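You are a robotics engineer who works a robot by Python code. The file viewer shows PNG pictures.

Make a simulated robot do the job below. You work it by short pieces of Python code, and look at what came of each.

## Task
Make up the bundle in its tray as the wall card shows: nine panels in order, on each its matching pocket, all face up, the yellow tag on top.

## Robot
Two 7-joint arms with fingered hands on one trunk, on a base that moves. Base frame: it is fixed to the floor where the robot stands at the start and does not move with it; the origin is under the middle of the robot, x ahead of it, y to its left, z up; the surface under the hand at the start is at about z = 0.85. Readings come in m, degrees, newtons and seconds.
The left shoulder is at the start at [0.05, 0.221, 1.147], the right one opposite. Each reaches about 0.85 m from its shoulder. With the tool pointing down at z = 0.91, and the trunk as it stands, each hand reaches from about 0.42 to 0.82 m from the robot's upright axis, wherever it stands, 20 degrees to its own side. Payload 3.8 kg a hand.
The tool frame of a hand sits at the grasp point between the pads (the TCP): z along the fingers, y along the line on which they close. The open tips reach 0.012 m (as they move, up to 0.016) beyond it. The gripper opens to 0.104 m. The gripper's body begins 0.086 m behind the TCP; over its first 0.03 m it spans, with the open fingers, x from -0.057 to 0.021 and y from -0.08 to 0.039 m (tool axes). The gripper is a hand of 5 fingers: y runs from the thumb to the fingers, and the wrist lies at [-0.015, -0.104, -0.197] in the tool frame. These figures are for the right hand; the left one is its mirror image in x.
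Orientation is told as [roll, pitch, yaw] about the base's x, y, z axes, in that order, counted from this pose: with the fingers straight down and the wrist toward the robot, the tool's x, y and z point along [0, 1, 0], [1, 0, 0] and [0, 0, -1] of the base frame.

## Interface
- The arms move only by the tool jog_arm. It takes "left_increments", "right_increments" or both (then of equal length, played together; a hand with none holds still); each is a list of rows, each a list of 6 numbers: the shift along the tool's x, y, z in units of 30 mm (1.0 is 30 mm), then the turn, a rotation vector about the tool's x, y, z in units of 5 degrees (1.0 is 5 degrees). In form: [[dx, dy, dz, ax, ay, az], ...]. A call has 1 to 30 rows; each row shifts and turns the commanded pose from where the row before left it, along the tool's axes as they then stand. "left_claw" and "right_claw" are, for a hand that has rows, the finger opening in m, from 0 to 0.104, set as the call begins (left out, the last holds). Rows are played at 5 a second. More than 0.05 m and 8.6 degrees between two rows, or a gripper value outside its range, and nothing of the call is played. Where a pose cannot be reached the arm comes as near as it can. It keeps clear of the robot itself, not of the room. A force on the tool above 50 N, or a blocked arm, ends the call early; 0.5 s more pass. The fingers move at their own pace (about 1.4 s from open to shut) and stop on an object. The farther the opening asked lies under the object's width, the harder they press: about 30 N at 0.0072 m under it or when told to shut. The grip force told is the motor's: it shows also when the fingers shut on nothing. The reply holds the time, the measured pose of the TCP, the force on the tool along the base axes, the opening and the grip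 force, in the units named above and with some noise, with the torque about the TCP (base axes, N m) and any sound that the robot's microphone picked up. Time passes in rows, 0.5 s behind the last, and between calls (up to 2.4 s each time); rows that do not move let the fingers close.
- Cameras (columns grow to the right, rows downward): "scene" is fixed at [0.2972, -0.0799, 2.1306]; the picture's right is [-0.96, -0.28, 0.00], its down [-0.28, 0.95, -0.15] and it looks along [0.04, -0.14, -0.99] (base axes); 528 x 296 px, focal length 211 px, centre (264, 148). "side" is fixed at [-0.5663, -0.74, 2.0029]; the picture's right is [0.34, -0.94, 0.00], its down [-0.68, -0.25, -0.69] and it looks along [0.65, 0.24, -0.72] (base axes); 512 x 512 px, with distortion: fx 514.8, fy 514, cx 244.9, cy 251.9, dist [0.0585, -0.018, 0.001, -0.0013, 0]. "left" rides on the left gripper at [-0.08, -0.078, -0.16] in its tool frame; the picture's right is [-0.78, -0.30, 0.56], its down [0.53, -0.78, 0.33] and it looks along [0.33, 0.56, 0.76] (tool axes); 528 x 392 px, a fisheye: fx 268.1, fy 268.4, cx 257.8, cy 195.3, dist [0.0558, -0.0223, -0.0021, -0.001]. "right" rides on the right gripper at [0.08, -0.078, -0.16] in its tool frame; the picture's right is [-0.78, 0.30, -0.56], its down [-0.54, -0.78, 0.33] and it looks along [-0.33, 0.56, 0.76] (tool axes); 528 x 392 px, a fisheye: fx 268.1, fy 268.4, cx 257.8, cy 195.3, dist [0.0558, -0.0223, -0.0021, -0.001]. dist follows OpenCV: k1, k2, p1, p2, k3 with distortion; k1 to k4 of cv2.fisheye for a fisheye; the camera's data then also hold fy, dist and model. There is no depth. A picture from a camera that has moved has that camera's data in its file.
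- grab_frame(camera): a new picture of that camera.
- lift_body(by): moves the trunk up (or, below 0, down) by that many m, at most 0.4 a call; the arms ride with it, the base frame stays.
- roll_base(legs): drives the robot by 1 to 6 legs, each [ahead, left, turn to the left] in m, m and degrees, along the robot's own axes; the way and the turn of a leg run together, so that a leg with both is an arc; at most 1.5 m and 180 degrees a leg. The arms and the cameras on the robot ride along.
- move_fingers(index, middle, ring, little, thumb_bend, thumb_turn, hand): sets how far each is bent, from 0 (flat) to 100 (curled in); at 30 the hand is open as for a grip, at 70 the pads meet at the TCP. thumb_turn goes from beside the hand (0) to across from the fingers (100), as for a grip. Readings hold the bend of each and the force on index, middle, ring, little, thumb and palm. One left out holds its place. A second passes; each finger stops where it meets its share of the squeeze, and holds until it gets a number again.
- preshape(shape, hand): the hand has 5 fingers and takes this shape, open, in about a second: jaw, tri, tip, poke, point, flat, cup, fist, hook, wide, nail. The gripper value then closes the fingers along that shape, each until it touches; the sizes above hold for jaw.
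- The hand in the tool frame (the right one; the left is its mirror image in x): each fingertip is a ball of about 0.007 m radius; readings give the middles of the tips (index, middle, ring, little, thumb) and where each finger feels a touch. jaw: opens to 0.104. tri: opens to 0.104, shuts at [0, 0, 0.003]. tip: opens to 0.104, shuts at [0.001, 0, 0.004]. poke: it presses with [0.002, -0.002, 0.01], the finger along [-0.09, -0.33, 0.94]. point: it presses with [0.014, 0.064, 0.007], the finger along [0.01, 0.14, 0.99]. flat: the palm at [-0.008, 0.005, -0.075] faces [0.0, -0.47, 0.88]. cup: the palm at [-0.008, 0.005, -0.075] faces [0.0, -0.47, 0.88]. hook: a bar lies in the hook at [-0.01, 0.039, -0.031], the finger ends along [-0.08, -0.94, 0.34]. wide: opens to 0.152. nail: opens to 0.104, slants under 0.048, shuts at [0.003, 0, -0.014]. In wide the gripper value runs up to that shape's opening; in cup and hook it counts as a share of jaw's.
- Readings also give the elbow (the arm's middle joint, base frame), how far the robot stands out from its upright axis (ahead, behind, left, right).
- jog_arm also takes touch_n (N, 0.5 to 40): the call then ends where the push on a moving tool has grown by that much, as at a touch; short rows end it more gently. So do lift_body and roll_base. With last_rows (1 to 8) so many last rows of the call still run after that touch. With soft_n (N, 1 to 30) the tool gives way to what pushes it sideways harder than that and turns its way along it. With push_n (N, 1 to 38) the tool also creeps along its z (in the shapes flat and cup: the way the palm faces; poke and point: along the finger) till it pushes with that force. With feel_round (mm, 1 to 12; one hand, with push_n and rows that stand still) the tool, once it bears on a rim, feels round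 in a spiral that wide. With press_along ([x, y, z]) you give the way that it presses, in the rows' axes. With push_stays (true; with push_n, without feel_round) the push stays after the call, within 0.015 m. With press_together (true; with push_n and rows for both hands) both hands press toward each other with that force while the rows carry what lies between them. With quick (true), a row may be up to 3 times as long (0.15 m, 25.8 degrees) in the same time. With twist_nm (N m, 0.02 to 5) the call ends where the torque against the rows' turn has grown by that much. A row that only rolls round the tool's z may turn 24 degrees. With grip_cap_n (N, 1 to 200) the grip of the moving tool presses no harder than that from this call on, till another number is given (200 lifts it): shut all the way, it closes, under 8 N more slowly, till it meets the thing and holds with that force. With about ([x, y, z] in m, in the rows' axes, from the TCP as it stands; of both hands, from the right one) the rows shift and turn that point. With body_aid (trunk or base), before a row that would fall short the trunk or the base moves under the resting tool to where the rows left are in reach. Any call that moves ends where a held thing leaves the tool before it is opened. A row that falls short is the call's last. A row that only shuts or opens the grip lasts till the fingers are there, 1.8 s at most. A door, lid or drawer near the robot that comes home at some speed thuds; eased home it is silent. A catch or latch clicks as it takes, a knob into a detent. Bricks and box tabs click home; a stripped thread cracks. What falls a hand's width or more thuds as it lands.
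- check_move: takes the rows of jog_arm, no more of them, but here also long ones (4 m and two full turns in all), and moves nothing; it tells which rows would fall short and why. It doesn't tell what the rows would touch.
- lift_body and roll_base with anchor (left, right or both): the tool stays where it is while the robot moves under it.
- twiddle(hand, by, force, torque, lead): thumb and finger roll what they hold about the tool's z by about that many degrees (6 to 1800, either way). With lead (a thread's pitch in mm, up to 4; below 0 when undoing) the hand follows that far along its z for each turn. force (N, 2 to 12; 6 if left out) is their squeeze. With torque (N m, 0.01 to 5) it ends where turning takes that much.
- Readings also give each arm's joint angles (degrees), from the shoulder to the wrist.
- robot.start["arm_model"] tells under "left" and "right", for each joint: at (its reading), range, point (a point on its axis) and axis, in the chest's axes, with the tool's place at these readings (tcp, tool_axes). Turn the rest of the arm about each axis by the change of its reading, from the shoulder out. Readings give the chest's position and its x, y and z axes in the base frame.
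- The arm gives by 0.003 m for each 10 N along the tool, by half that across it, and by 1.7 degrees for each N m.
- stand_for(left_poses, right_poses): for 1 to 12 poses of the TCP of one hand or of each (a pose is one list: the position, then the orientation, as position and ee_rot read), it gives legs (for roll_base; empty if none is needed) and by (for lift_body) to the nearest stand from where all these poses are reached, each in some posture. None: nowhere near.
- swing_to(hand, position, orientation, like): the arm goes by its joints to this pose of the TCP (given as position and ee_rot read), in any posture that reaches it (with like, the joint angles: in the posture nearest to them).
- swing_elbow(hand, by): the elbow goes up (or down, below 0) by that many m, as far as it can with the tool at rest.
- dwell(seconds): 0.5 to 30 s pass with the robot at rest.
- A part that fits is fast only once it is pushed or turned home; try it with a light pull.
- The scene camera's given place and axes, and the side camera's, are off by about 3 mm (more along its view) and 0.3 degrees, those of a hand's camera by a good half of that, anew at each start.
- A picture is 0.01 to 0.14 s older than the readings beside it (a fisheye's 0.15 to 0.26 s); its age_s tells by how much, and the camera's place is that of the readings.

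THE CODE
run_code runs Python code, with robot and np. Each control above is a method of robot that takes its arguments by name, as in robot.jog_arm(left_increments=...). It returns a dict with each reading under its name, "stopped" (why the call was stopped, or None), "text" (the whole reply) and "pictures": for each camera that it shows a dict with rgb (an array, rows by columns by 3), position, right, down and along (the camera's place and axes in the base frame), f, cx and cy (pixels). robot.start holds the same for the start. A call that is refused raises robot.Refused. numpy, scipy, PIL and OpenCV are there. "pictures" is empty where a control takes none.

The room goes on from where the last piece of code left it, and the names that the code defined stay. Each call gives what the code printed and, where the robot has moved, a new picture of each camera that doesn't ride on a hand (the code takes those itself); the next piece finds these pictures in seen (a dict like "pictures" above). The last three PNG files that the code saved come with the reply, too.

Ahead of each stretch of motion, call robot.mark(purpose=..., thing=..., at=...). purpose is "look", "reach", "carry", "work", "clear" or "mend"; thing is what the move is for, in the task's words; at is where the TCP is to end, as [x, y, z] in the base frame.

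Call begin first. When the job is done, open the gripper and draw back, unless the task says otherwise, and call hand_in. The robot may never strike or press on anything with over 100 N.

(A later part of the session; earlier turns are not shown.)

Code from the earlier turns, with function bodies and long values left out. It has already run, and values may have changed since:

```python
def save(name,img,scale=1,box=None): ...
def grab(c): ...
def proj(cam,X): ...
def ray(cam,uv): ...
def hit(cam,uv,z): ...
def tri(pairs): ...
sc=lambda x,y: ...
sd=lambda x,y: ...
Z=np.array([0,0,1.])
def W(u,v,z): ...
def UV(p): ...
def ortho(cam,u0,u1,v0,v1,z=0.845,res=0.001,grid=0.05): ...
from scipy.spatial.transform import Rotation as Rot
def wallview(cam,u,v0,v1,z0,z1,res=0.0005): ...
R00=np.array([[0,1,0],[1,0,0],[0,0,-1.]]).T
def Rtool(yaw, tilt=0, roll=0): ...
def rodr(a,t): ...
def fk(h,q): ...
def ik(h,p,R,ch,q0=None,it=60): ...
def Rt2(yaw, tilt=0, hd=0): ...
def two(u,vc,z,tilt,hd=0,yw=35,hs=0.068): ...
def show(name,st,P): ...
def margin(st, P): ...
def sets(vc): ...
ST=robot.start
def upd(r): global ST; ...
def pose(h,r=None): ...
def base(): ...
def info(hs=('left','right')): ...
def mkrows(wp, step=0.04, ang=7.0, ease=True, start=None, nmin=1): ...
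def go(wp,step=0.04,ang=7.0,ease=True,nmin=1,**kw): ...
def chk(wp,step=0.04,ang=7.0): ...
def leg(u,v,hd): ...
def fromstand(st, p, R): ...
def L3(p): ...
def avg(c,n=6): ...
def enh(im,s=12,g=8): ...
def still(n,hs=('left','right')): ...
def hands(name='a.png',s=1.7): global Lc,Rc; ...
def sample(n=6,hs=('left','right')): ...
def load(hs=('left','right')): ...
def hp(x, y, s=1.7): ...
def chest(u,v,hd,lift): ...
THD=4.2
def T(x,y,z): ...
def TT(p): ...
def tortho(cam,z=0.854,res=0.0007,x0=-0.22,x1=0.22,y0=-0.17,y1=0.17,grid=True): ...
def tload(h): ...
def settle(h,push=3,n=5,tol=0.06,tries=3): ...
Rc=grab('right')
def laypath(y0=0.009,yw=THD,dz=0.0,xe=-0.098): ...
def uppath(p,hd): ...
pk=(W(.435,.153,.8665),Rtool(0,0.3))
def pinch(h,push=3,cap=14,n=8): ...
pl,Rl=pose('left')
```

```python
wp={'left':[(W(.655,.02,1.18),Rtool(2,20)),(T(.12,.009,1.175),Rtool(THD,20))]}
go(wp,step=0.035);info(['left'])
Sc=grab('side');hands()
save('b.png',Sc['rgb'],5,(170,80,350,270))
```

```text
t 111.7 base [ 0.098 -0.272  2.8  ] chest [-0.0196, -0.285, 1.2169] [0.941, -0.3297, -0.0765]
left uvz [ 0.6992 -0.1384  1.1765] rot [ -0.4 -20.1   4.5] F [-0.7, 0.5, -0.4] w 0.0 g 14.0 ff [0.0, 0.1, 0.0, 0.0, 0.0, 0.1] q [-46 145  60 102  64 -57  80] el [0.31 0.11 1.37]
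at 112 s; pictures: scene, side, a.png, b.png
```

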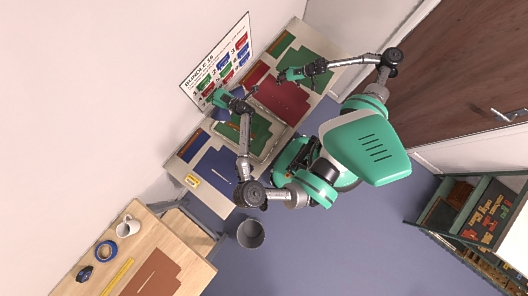

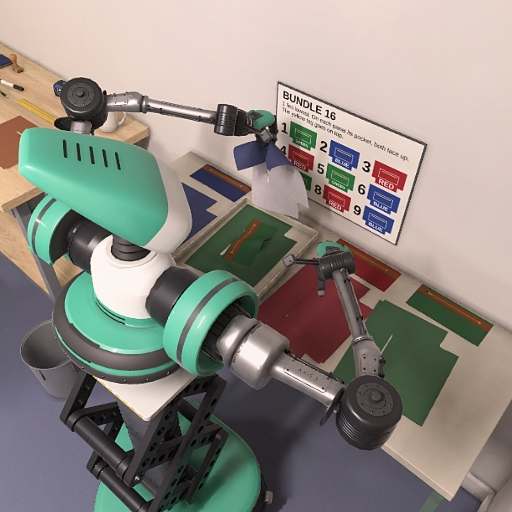

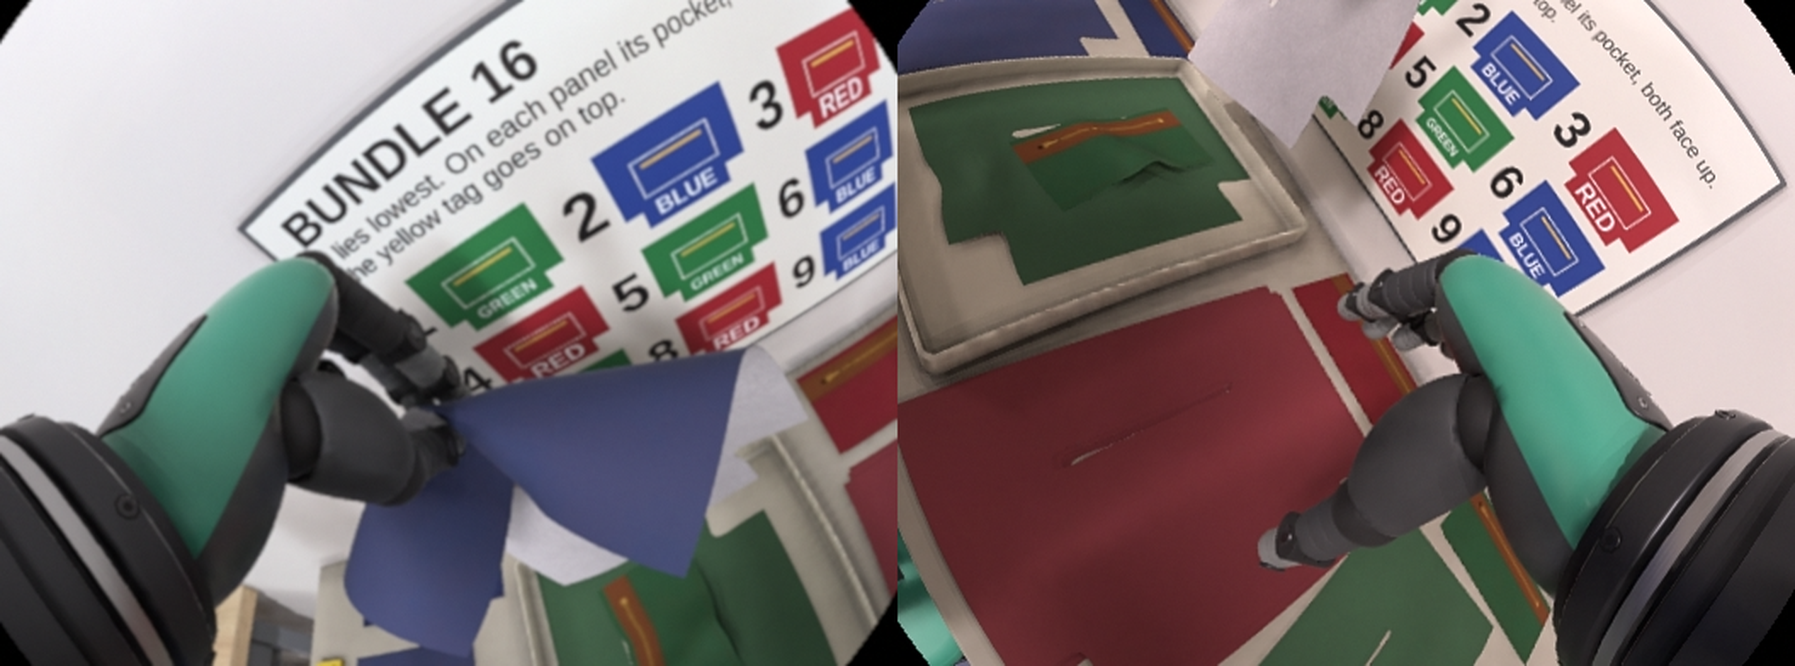

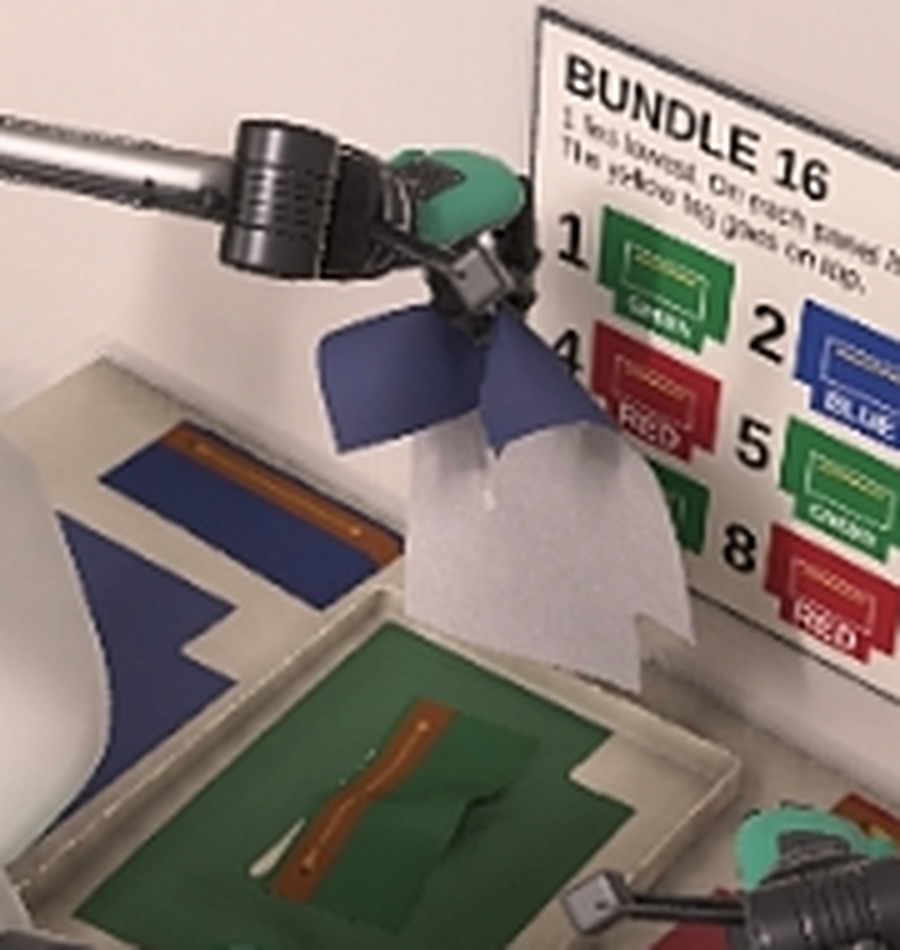

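```python
sp=lambda x,y,s,x0,y0:(Sc,(x0+(x+.5)/s-.5,y0+(y+.5)/s-.5))
for n,prs in [('bottom left',[hp(565,585),hp(1190,63),sp(406,612,5,170,80)]),('bottom right',[hp(759,478),hp(1293,147),sp(641,693,5,170,80)]),('tab',[hp(810,419),hp(1362,121),sp(695,645,5,170,80)])]:
    X,res=tri(prs);print(n,np.round(TT(X),3),res)
print(np.round(TT(pose('left')[0]),3))
r=chk({'left':laypath()+[(T(-.098,.009,.875),Rtool(THD))]},0.03)
```

```text
bottom left [0.126 0.075 0.923] [array([ 0.1, -3.3]), array([-2.9, -2.5]), array([0.9, 1. ])]
bottom right [ 0.116 -0.106  0.966] [array([ 0.7, -1.9]), array([-2. , -0.8]), array([ 0.3, -0. ])]
tab [ 0.105 -0.144  1.035] [array([ 1.6, -2.8]), array([-3.2, -0.2]), array([ 0.2, -0.6])]
[0.12  0.01  1.176]
every row is in reach
left fingertips at the last pose, as now bent (base frame): [[0.39, -0.333, 0.871], [0.397, -0.318, 0.871], [0.396, -0.299, 0.875], [0.402, -0.285, 0.887], [0.381, -0.319, 0.873]]
at 114 s; pictures: scene, side
```

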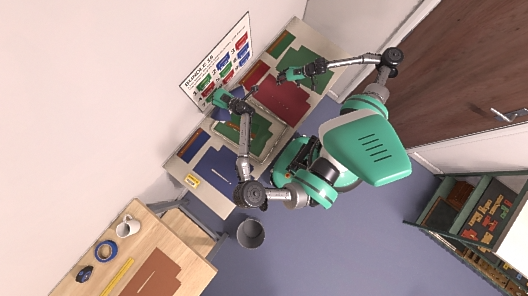

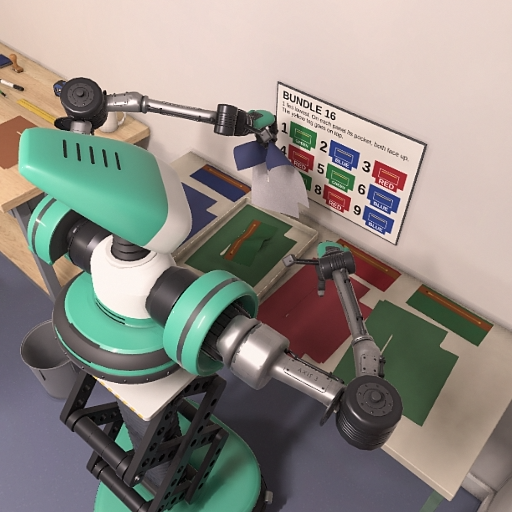

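```python
wp={'left':[(T(.168,.052,1.125),Rtool(THD+2,20)),(T(.13,.042,1.065),Rtool(THD+4,17)),(T(.045,.022,.995),Rtool(THD+6,12)),(T(-.02,.01,.935),Rtool(THD+7,5))]}
r=chk(wp,0.025)
if 'every row is in reach' in r['text']:
    go(wp,step=0.025);info(['left'])
    Sc=grab('side');hands()
    save('b.png',np.hstack([tortho(c,z=0.856) for c in (Lc,Rc,Sc)]))
```

```text
every row is in reach
left fingertips at the last pose, as now bent (base frame): [[0.466, -0.357, 0.931], [0.471, -0.341, 0.932], [0.467, -0.321, 0.935], [0.471, -0.307, 0.947], [0.455, -0.343, 0.932]]
t 120.3 base [ 0.098 -0.272  2.8  ] chest [-0.0199, -0.2844, 1.2156] [0.9409, -0.3296, -0.0779]
left uvz [ 0.559  -0.1472  0.9363] rot [ 0.3 -4.9 10.8] F [-0.1, 0.2, 0.3] w 0.0 g 14.1 ff [0.0, 0.0, 0.1, 0.1, 0.0, 0.0] q [-63 145  51 123  46 -67 111] el [0.35 0.11 1.29]
at 121 s; pictures: scene, side, a.png, b.png
```

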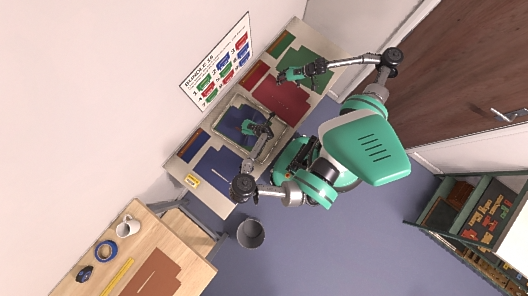

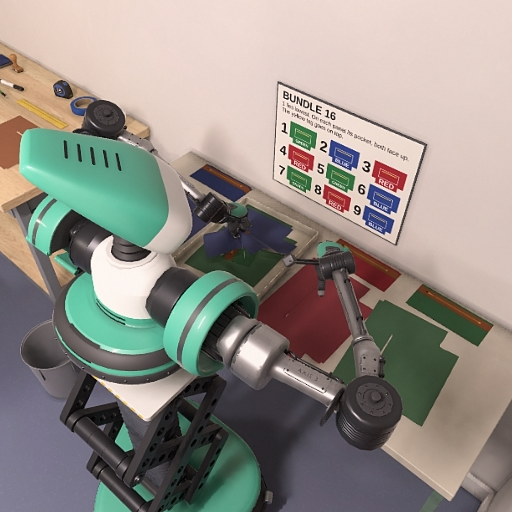

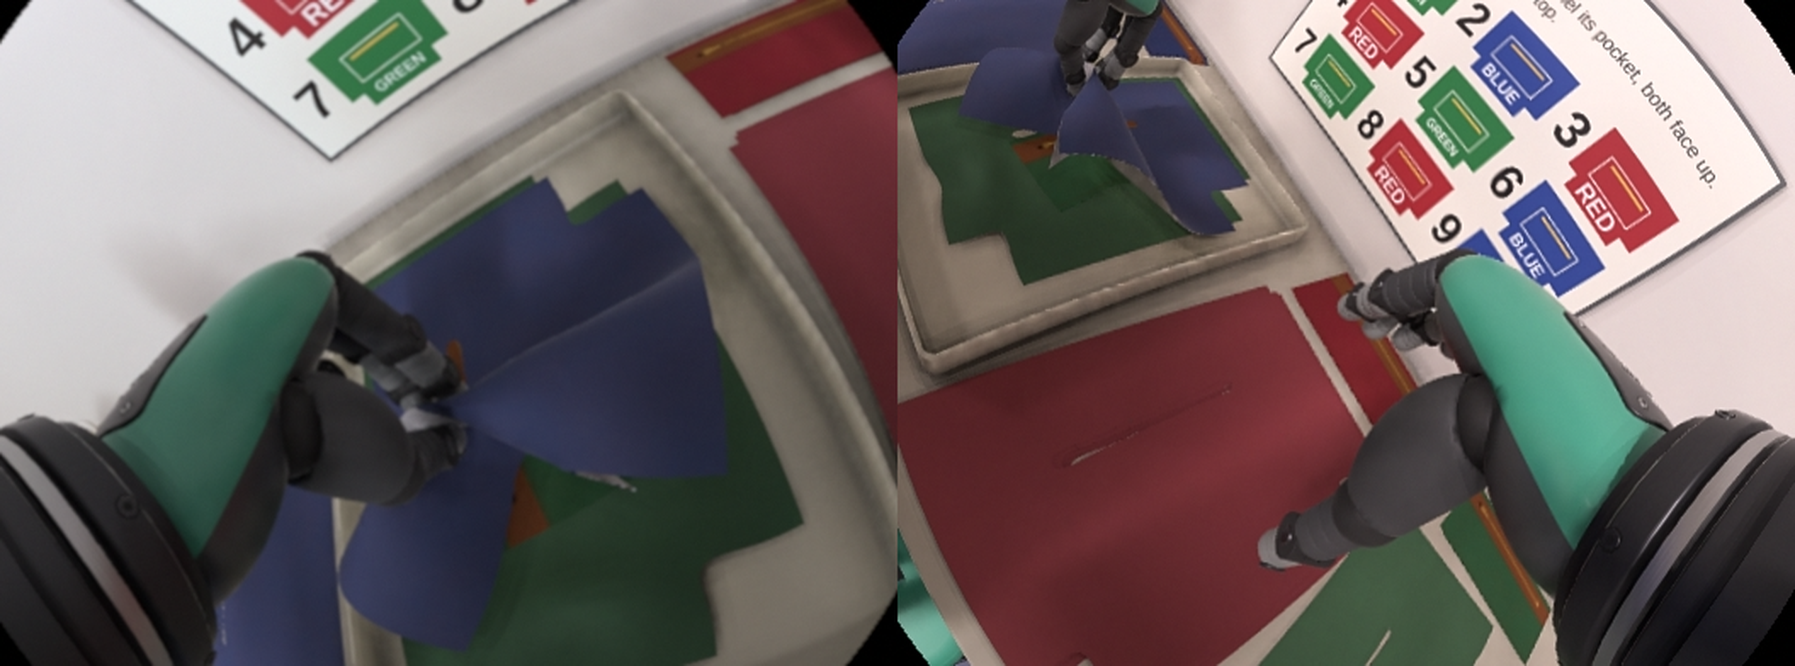

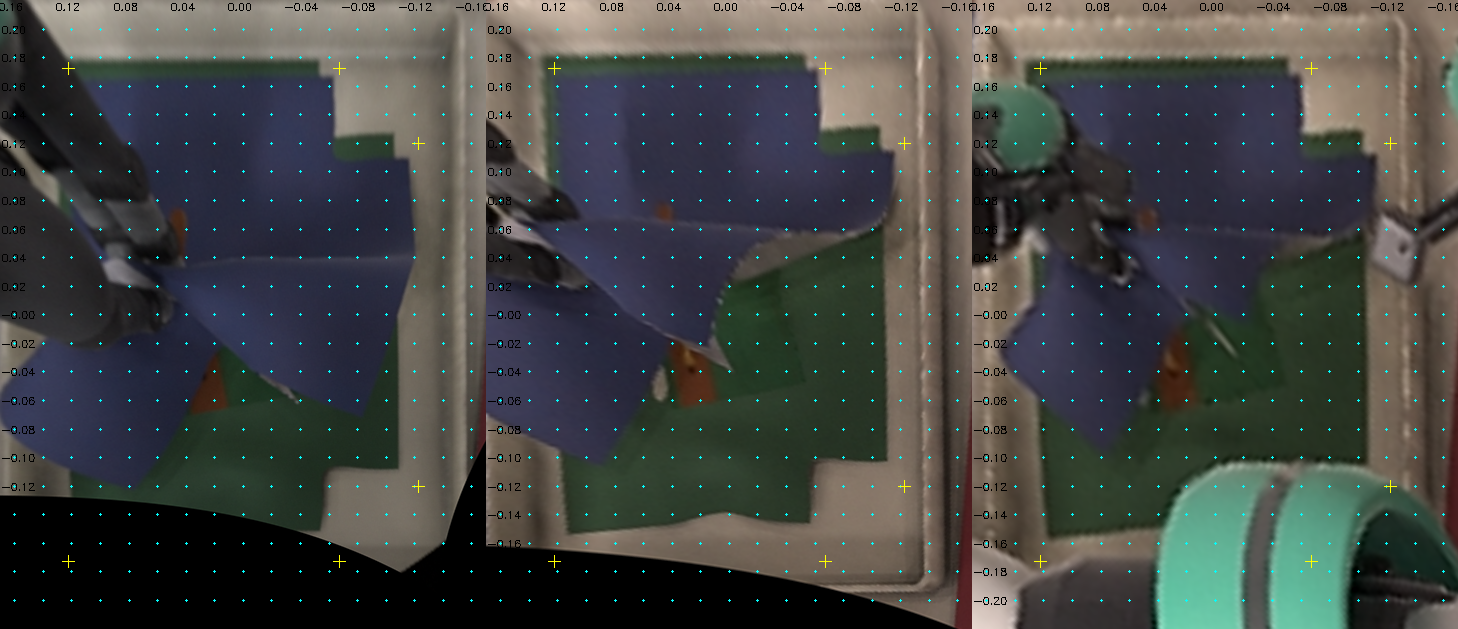

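```python
for n,prs in [('notch corner',[hp(636,489),hp(1051,167)]),('tab corner',[hp(727,471),hp(1140,165)]),('left corner',[hp(470,650),hp(1040,133)])]:
    X,res=tri(prs);print(n,np.round(TT(X),3),res)
print(np.round(TT(pose('left')[0]),3))
for t in (0,-12,-22):
    print(t);r=chk({'left':[(T(-.055,.005,.92),Rtool(THD+4,t)),(T(-.055,.005,.878),Rtool(THD+4,t))]},0.03)
save('a.png',Rc['rgb'],5,(10,0,250,170));save('b.png',Sc['rgb'],8,(185,185,305,300))
```

```text
notch corner [-0.068 -0.05   0.91 ] [array([ 0.4, -4.7]), array([-2.4, -0.2])]
tab corner [-0.063 -0.099  0.967] [array([ 13.9, -63.9]), array([-25.5,  -6.5])]
left corner [-0.096 -0.03   0.963] [array([ 52. , -43.3]), array([-14.8, -21.7])]
[-0.02   0.011  0.936]
0
left hand would fall short: row 5 (row 5: joint 1, 2 at its end (1 is at the shoulder); short by 0.011 m and 0.0 degrees; another posture of the arm reaches the last pose; with body_aid the robot looks for a place from which the rows are in reach)
left fingertips at the last pose, as now bent (base frame): [[0.43, -0.352, 0.873], [0.436, -0.336, 0.873], [0.433, -0.317, 0.877], [0.439, -0.303, 0.889], [0.42, -0.339, 0.875]]
-12
left hand would fall short: row 6 (row 6: joint 1, 2 at its end (1 is at the shoulder); short by 0.006 m and 0.0 degrees; another posture of the arm reaches the last pose; with body_aid the robot looks for a place from which the rows are in reach)
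left fingertips at the last pose, as now bent (base frame): [[0.429, -0.352, 0.872], [0.435, -0.336, 0.871], [0.433, -0.317, 0.877], [0.441, -0.304, 0.888], [0.42, -0.339, 0.876]]
-22
left hand would fall short: row 7, 8 (row 7: joint 1, 2 at its end (1 is at the shoulder); short by 0.007 m and 0.0 degrees; another posture of the arm reaches the last pose; with body_aid the robot looks for a place from which the rows are in reach)
left fingertips at the last pose, as now bent (base frame): [[0.428, -0.352, 0.871], [0.434, -0.336, 0.87], [0.433, -0.317, 0.877], [0.443, -0.304, 0.887], [0.42, -0.339, 0.878]]
at 123 s; pictures: scene, side, a.png, b.png
```

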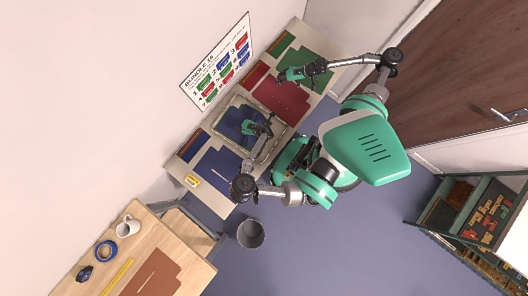

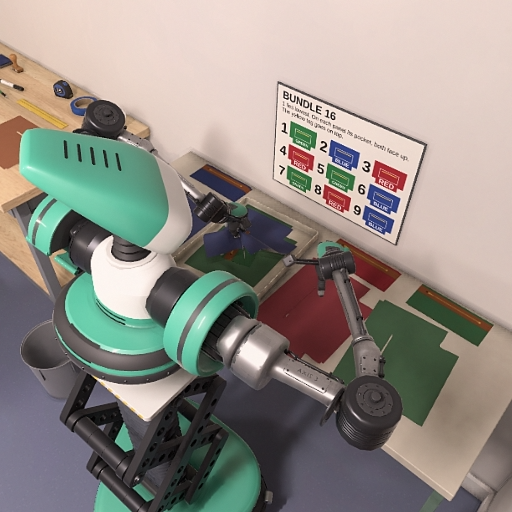

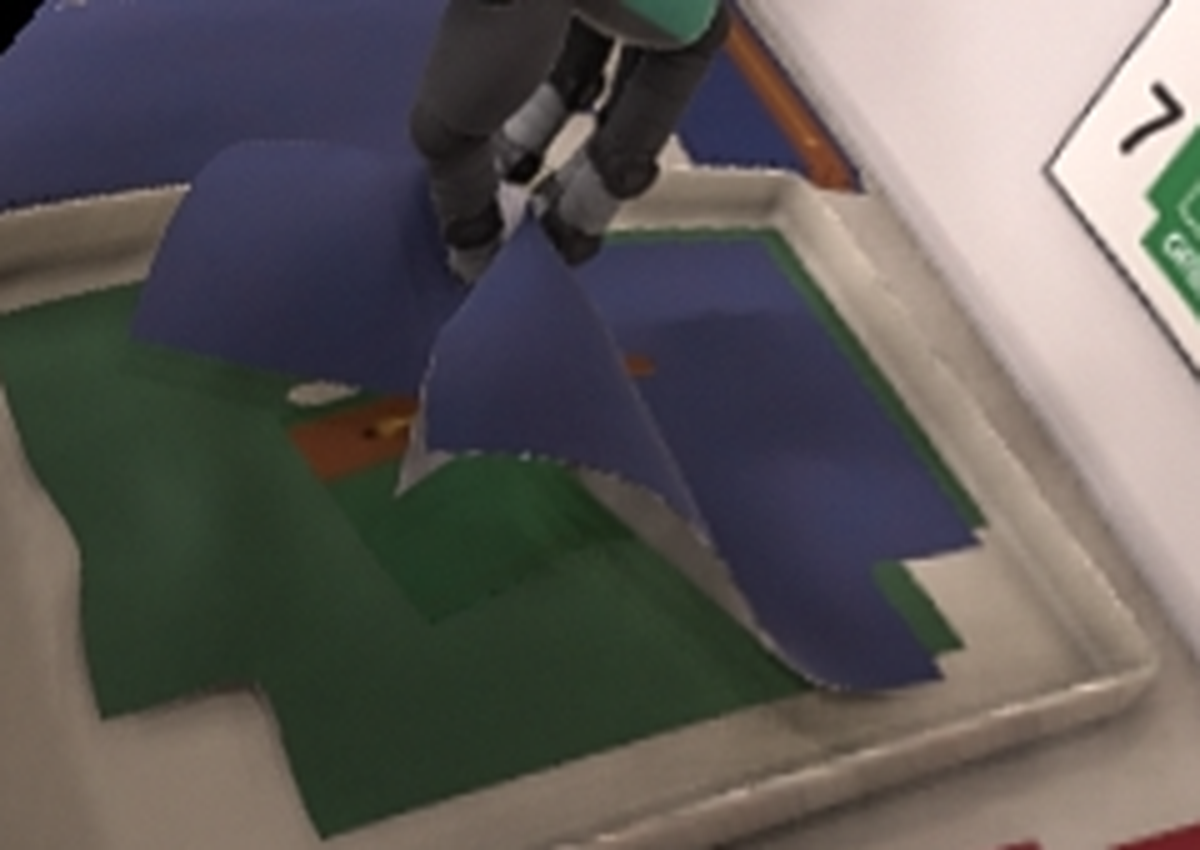

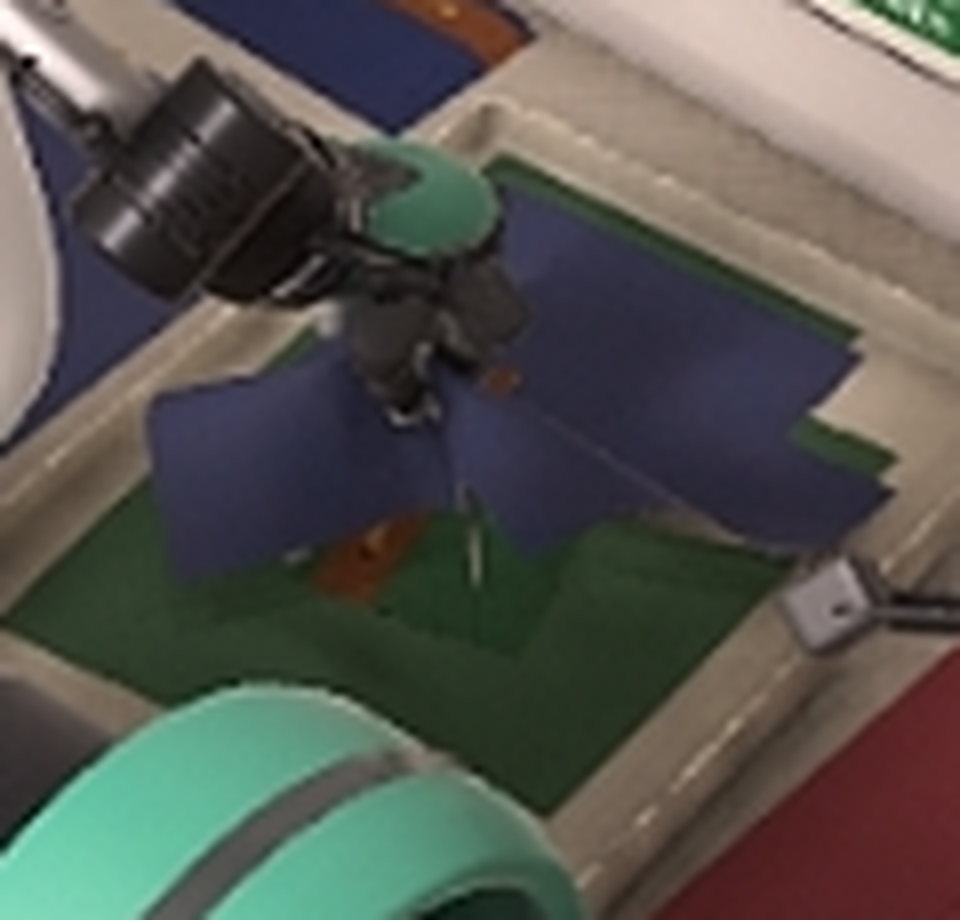

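```python
wp={'left':[(T(-.048,.006,.915),Rtool(THD+5,-7)),(T(-.054,.005,.889),Rtool(THD+4,-13))]}
r=chk(wp,0.02)
go(wp,step=0.02);info(['left'])
robot.mark(purpose='clear',thing='blue panel',at=L3(T(-.02,.06,.98)))
upd(robot.jog_arm(**still(1,['left']),left_claw=0.085));info(['left'])
go({'left':[(T(-.05,.008,.93),Rtool(THD+3,-9)),(T(-.01,.07,.99),Rtool(-5,0))]},step=0.03);info(['left'])
Sc=grab('side');hands()
save('b.png',np.hstack([tortho(c,z=0.857) for c in (Lc,Rc,Sc)]))
```

```text
every row is in reach
left fingertips at the last pose, as now bent (base frame): [[0.43, -0.352, 0.883], [0.436, -0.336, 0.882], [0.434, -0.317, 0.888], [0.443, -0.304, 0.899], [0.421, -0.339, 0.888]]
t 126.5 base [ 0.098 -0.272  2.8  ] chest [-0.0197, -0.2845, 1.2156] [0.9409, -0.3296, -0.0781]
left uvz [ 0.5255 -0.1566  0.8891] rot [ 0.1 12.8  8.2] F [-0.2, 0.2, 0.0] w 0.0 g 14.0 ff [0.0, 0.0, 0.1, 0.0, 0.0, 0.1] q [-67 146  51 116  64 -58  97] el [0.36 0.11 1.27]
t 127.8 base [ 0.098 -0.272  2.8  ] chest [-0.0198, -0.2844, 1.2156] [0.9409, -0.3296, -0.078]
left uvz [ 0.5259 -0.1566  0.8893] rot [ 0.  12.7  8.3] F [-0.4, 0.3, 0.1] w 0.0848 g 0.0 ff [0.0, 0.0, 0.1, 0.1, 0.0, 0.0] q [-67 146  51 116  63 -58  97] el [0.36 0.11 1.27]
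t 129.7 base [ 0.098 -0.272  2.8  ] chest [-0.019, -0.285, 1.2126] [0.9407, -0.3296, -0.0797]
left uvz [ 0.5665 -0.0873  0.988 ] rot [-0.   0.1 -4.9] F [0.3, -0.5, 0.5] w 0.0847 g 0.0 ff [0.0, 0.0, 0.1, 0.1, 0.1, 0.0] q [-49 128  45 124  62 -50  74] el [0.27 0.18 1.31]
at 130 s; pictures: scene, side, a.png, b.png
```

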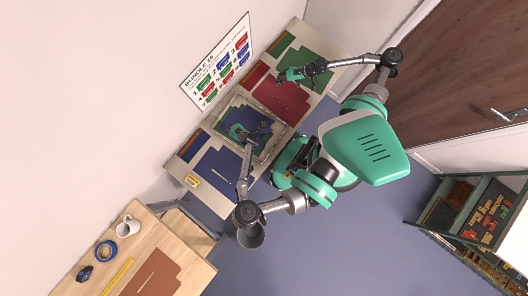

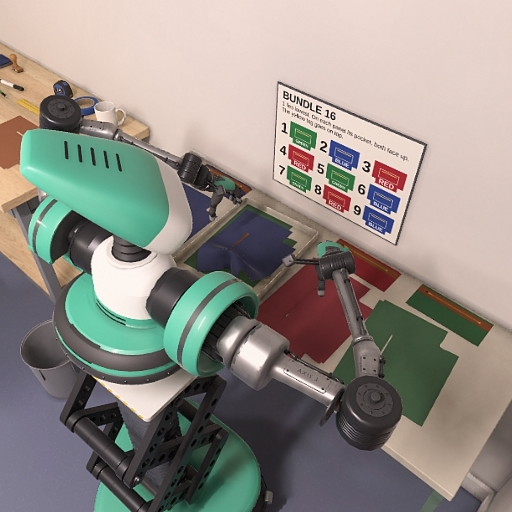

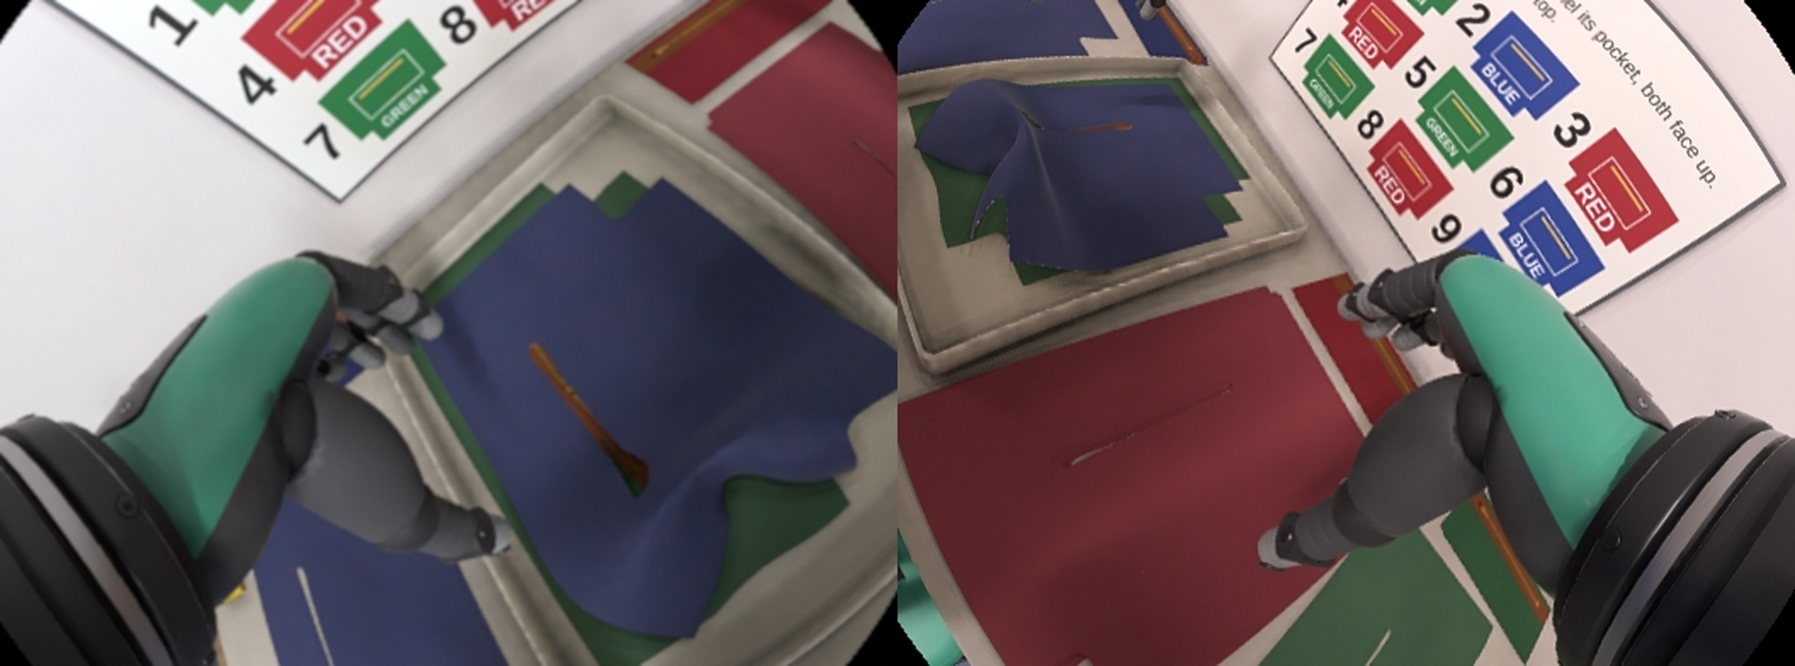

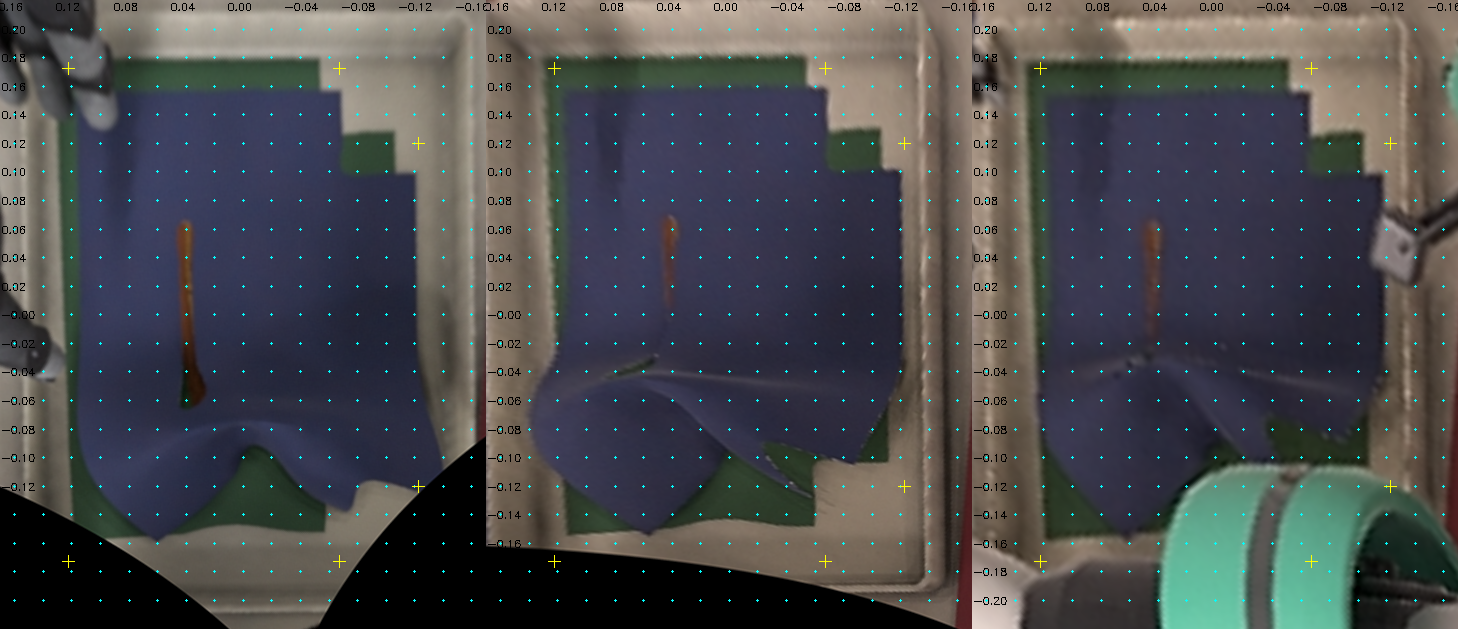

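```python
Sc=grab('side');hands()
save('a.png',Rc['rgb'],5,(0,20,240,190));save('b.png',Sc['rgb'],8,(185,195,305,300));save('c.png',Lc['rgb'],4,(270,180,528,392))
print(np.round(TT(Lc['position']),3),np.round(TT(Rc['position']),3),np.round(TT(Sc['position']),3))
```

```text
[-0.098  0.003  1.15 ] [-0.198 -0.285  1.164] [-0.877 -0.68   2.003]
at 132 s; pictures: a.png, b.png, c.png
```

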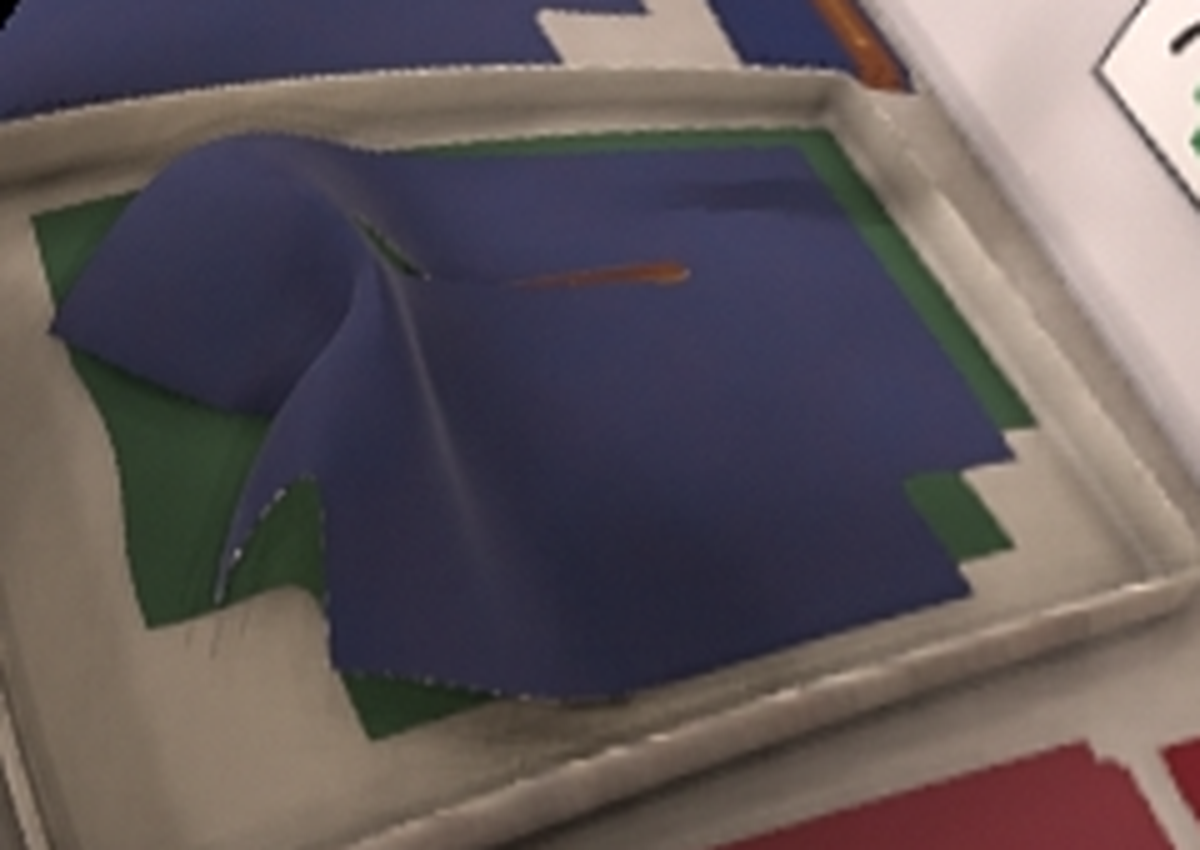

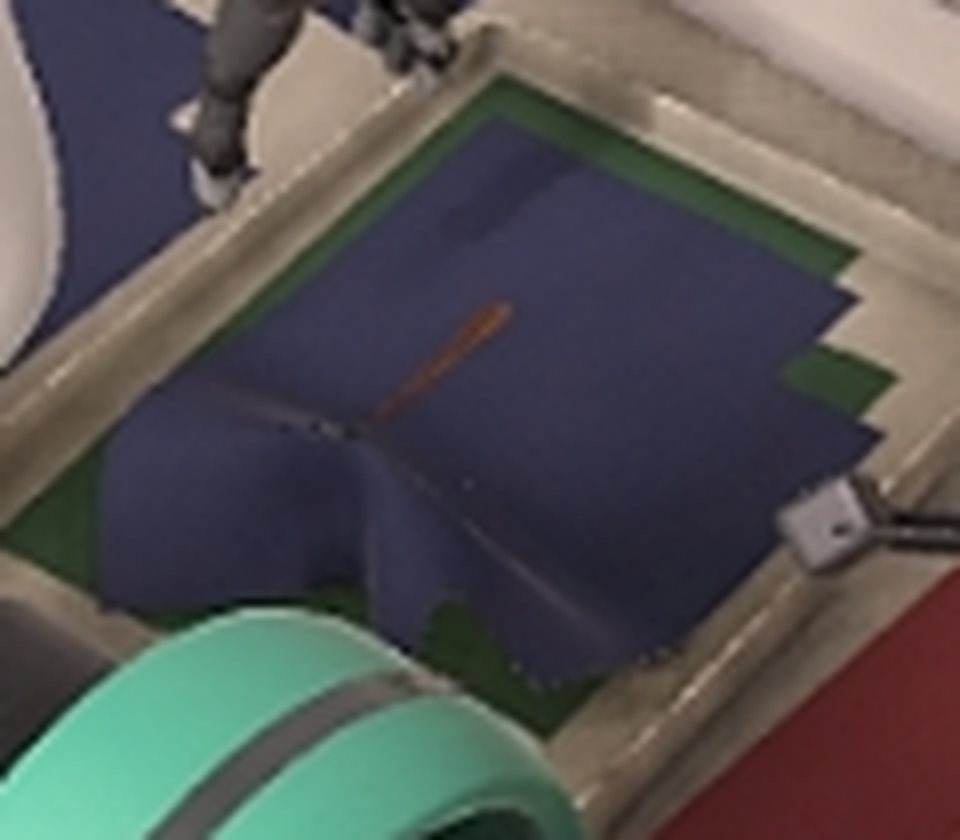

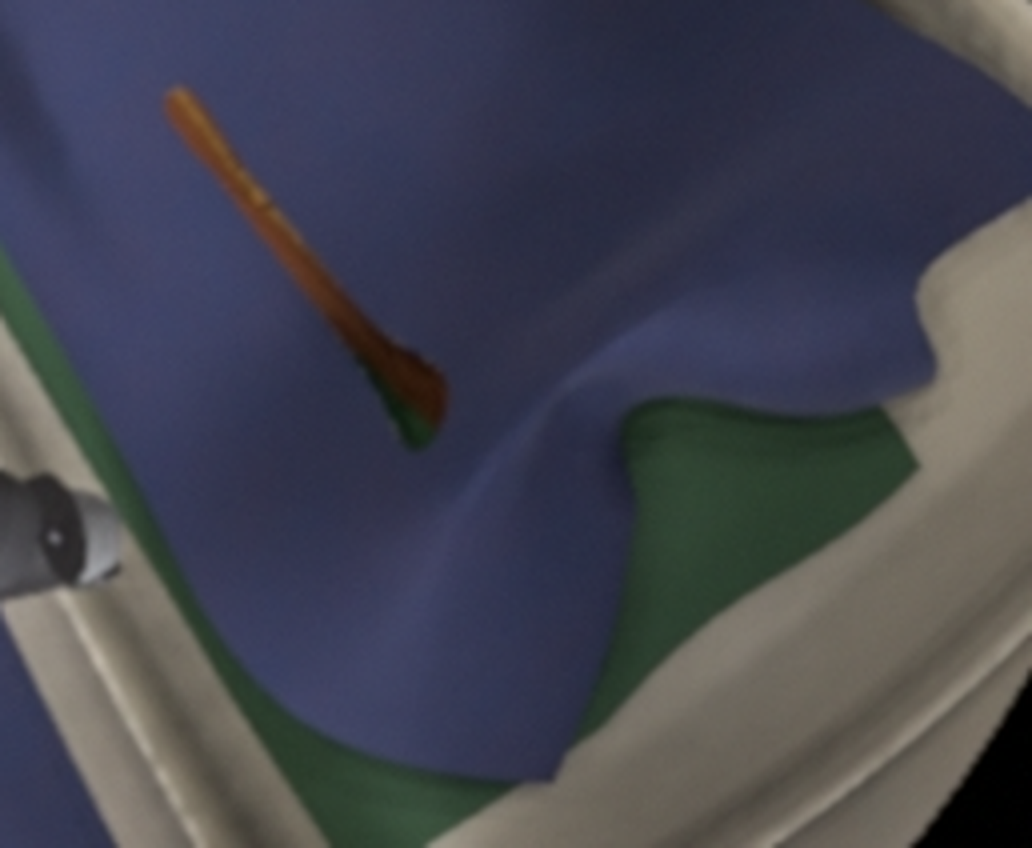

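```python
robot.mark(purpose='mend',thing='blue panel',at=L3(T(-.047,0,.866)))
upd(robot.swing_elbow(hand='left',by=-0.22));info(['left'])
wp={'left':[(T(-.06,.02,.96),Rtool(THD-3,0.4)),(T(-.074,0,.915),Rtool(THD,0.4)),(T(-.047,0,.871),Rtool(THD,0.4))]}
r=chk({'left':wp['left']+[(T(-.08,0,.862),Rtool(THD,1))]},0.02)
if 'every row is in reach' in r['text']:
    go(wp,step=0.02,left_claw=0.033);info(['left'])
    hands()
    save('b.png',Rc['rgb'],5,(0,20,240,190))
```

```text
t 133.5 base [ 0.098 -0.272  2.8  ] chest [-0.0203, -0.2856, 1.2151] [0.9409, -0.3296, -0.0777]
left uvz [ 0.5665 -0.0871  0.9881] rot [ 0.1  0.2 -4.9] F [0.2, 0.4, -0.4] w 0.0847 g 0.1 ff [0.0, 0.1, 0.0, 0.0, 0.0, 0.0] q [-64 122  62 124  59 -58  69] el [0.27 0.19 1.27]
left hand would fall short: row 10, 11 (row 10: joint 1, 2 at its end (1 is at the shoulder); short by 0.011 m and 0.0 degrees; another posture of the arm reaches the last pose; with body_aid the robot looks for a place from which the rows are in reach)
left fingertips at the last pose, as now bent (base frame): [[0.445, -0.362, 0.859], [0.451, -0.346, 0.859], [0.456, -0.33, 0.862], [0.458, -0.316, 0.877], [0.352, -0.325, 0.858]]
at 134 s; pictures: scene, side
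```

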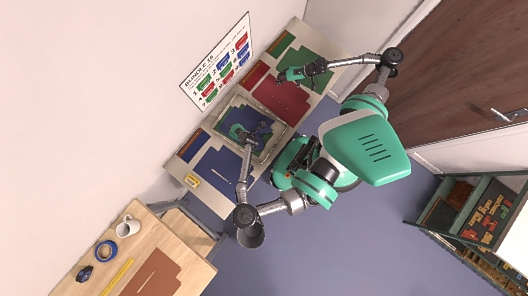

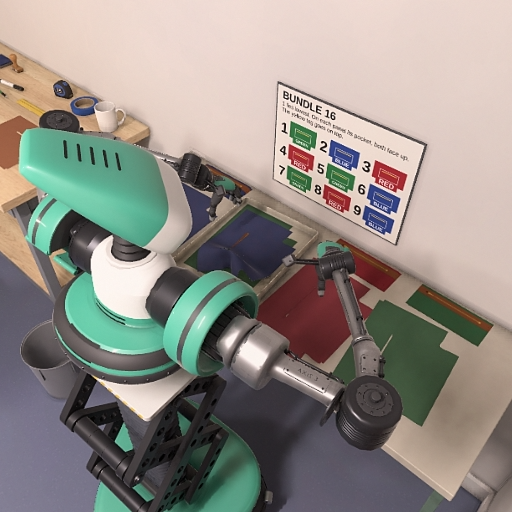

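```python
def curchest():
    A=np.array(ST['chest axes']).T;u_,_,vt=np.linalg.svd(A);return np.array(ST['chest position']),u_@vt
def preview(h,p,R,like):
    ch=curchest();q1,e,el=ik(h,p,R,ch,q0=like);q0=np.array(ST[h+'_joint angles'])
    print('goal',np.round(q1),round(e,4))
    for s in np.linspace(0,1,7):
        pp,RR,pts,_=fk(h,q0+(q1-q0)*s);print('  tcp',np.round(UV(ch[1]@pp+ch[0]),3),'wrist',np.round(UV(ch[1]@pts[5]+ch[0]),2),'el',np.round(UV(ch[1]@pts[3]+ch[0]),2))
    return q1
def rpy(R): return [float(x) for x in Rot.from_matrix(R@R00.T).as_euler('xyz',degrees=True)]
tg=(T(-.06,.03,.99),Rtool(THD,0.4))
q1=preview('left',*tg,[45,45,-45,130,25,-90,60])
```

```text
goal [  45.   43.  -46.  133.   31. -100.   60.] 0.0
  tcp [ 0.565 -0.089  0.988] wrist [ 0.46 -0.07  1.19] el [0.27 0.19 1.26]
  tcp [0.558 0.053 1.004] wrist [0.45 0.02 1.2 ] el [0.2  0.23 1.27]
  tcp [0.523 0.133 0.997] wrist [0.43 0.07 1.19] el [0.15 0.24 1.23]
  tcp [0.498 0.139 0.968] wrist [0.41 0.08 1.17] el [0.12 0.24 1.17]
  tcp [0.499 0.079 0.945] wrist [0.42 0.05 1.15] el [0.14 0.22 1.11]
  tcp [ 0.514 -0.021  0.952] wrist [ 0.42 -0.03  1.16] el [0.2  0.19 1.06]
  tcp [ 0.518 -0.131  0.99 ] wrist [ 0.41 -0.12  1.19] el [0.27 0.14 1.05]
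at 134 s; pictures: none, as the robot has not moved
```

```python
try:
    upd(robot.swing_to(hand='left',position=L3(tg[0]),orientation=rpy(tg[1]),like=[float(x) for x in q1]));info(['left']);print(ST['text'][-300:])
    wp={'left':[(T(-.074,0,.92),Rtool(THD,0.4)),(T(-.047,0,.871),Rtool(THD,0.4))]}
    r=chk({'left':wp['left']+[(T(-.08,0,.862),Rtool(THD,1))]},0.02)
    if 'every row is in reach' in r['text']:
        go(wp,step=0.02,left_claw=0.033);info(['left'])
        hands()
        save('b.png',Rc['rgb'],5,(0,20,240,190))
except robot.Refused as e: print('refused',e)
```

```text
t 139.8 base [ 0.098 -0.272  2.8  ] chest [-0.0203, -0.2854, 1.2155] [0.9409, -0.3297, -0.0774]
left uvz [ 0.5177 -0.1314  0.9901] rot [ 0.2 -0.5  4. ] F [-0.2, -0.4, -0.9] w 0.0847 g 0.1 ff [0.1, 0.0, 0.0, 0.1, 0.1, 0.0] q [  47   44  -47  133   32 -100   61] el [0.27 0.15 1.06]
ht_elbow: [-0.1176, -0.7957, 1.1945]
trunk travel left (down, up): [-0.287, 0.17]
robot x, y, heading: [-0.012, -0.2886, -19.4]
stands out: [0.503, 0.34, 0.478, 0.581]
chest position: [-0.0203, -0.2854, 1.2155]
chest axes: [[0.9409, -0.3297, -0.0774], [0.3307, 0.9437, 0.0], [0.0731, -0.0256, 0.997]]
every row is in reach
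left fingertips at the last pose, as now bent (base frame): [[0.447, -0.361, 0.859], [0.453, -0.345, 0.859], [0.458, -0.329, 0.862], [0.459, -0.314, 0.877], [0.353, -0.324, 0.858]]
t 142.3 base [ 0.098 -0.272  2.8  ] chest [-0.0206, -0.2854, 1.2156] [0.9409, -0.3297, -0.0771]
left uvz [ 0.5325 -0.1615  0.872 ] rot [-0.1  0.   4.5] F [0.3, -0.3, -0.3] w 0.0346 g 0.2 ff [0.1, 0.1, 0.1, 0.0, 0.0, 0.0] q [ 40  40 -60 121  17 -86  66] el [0.26 0.13 1.03]
at 143 s; pictures: scene, side, a.png, b.png
```

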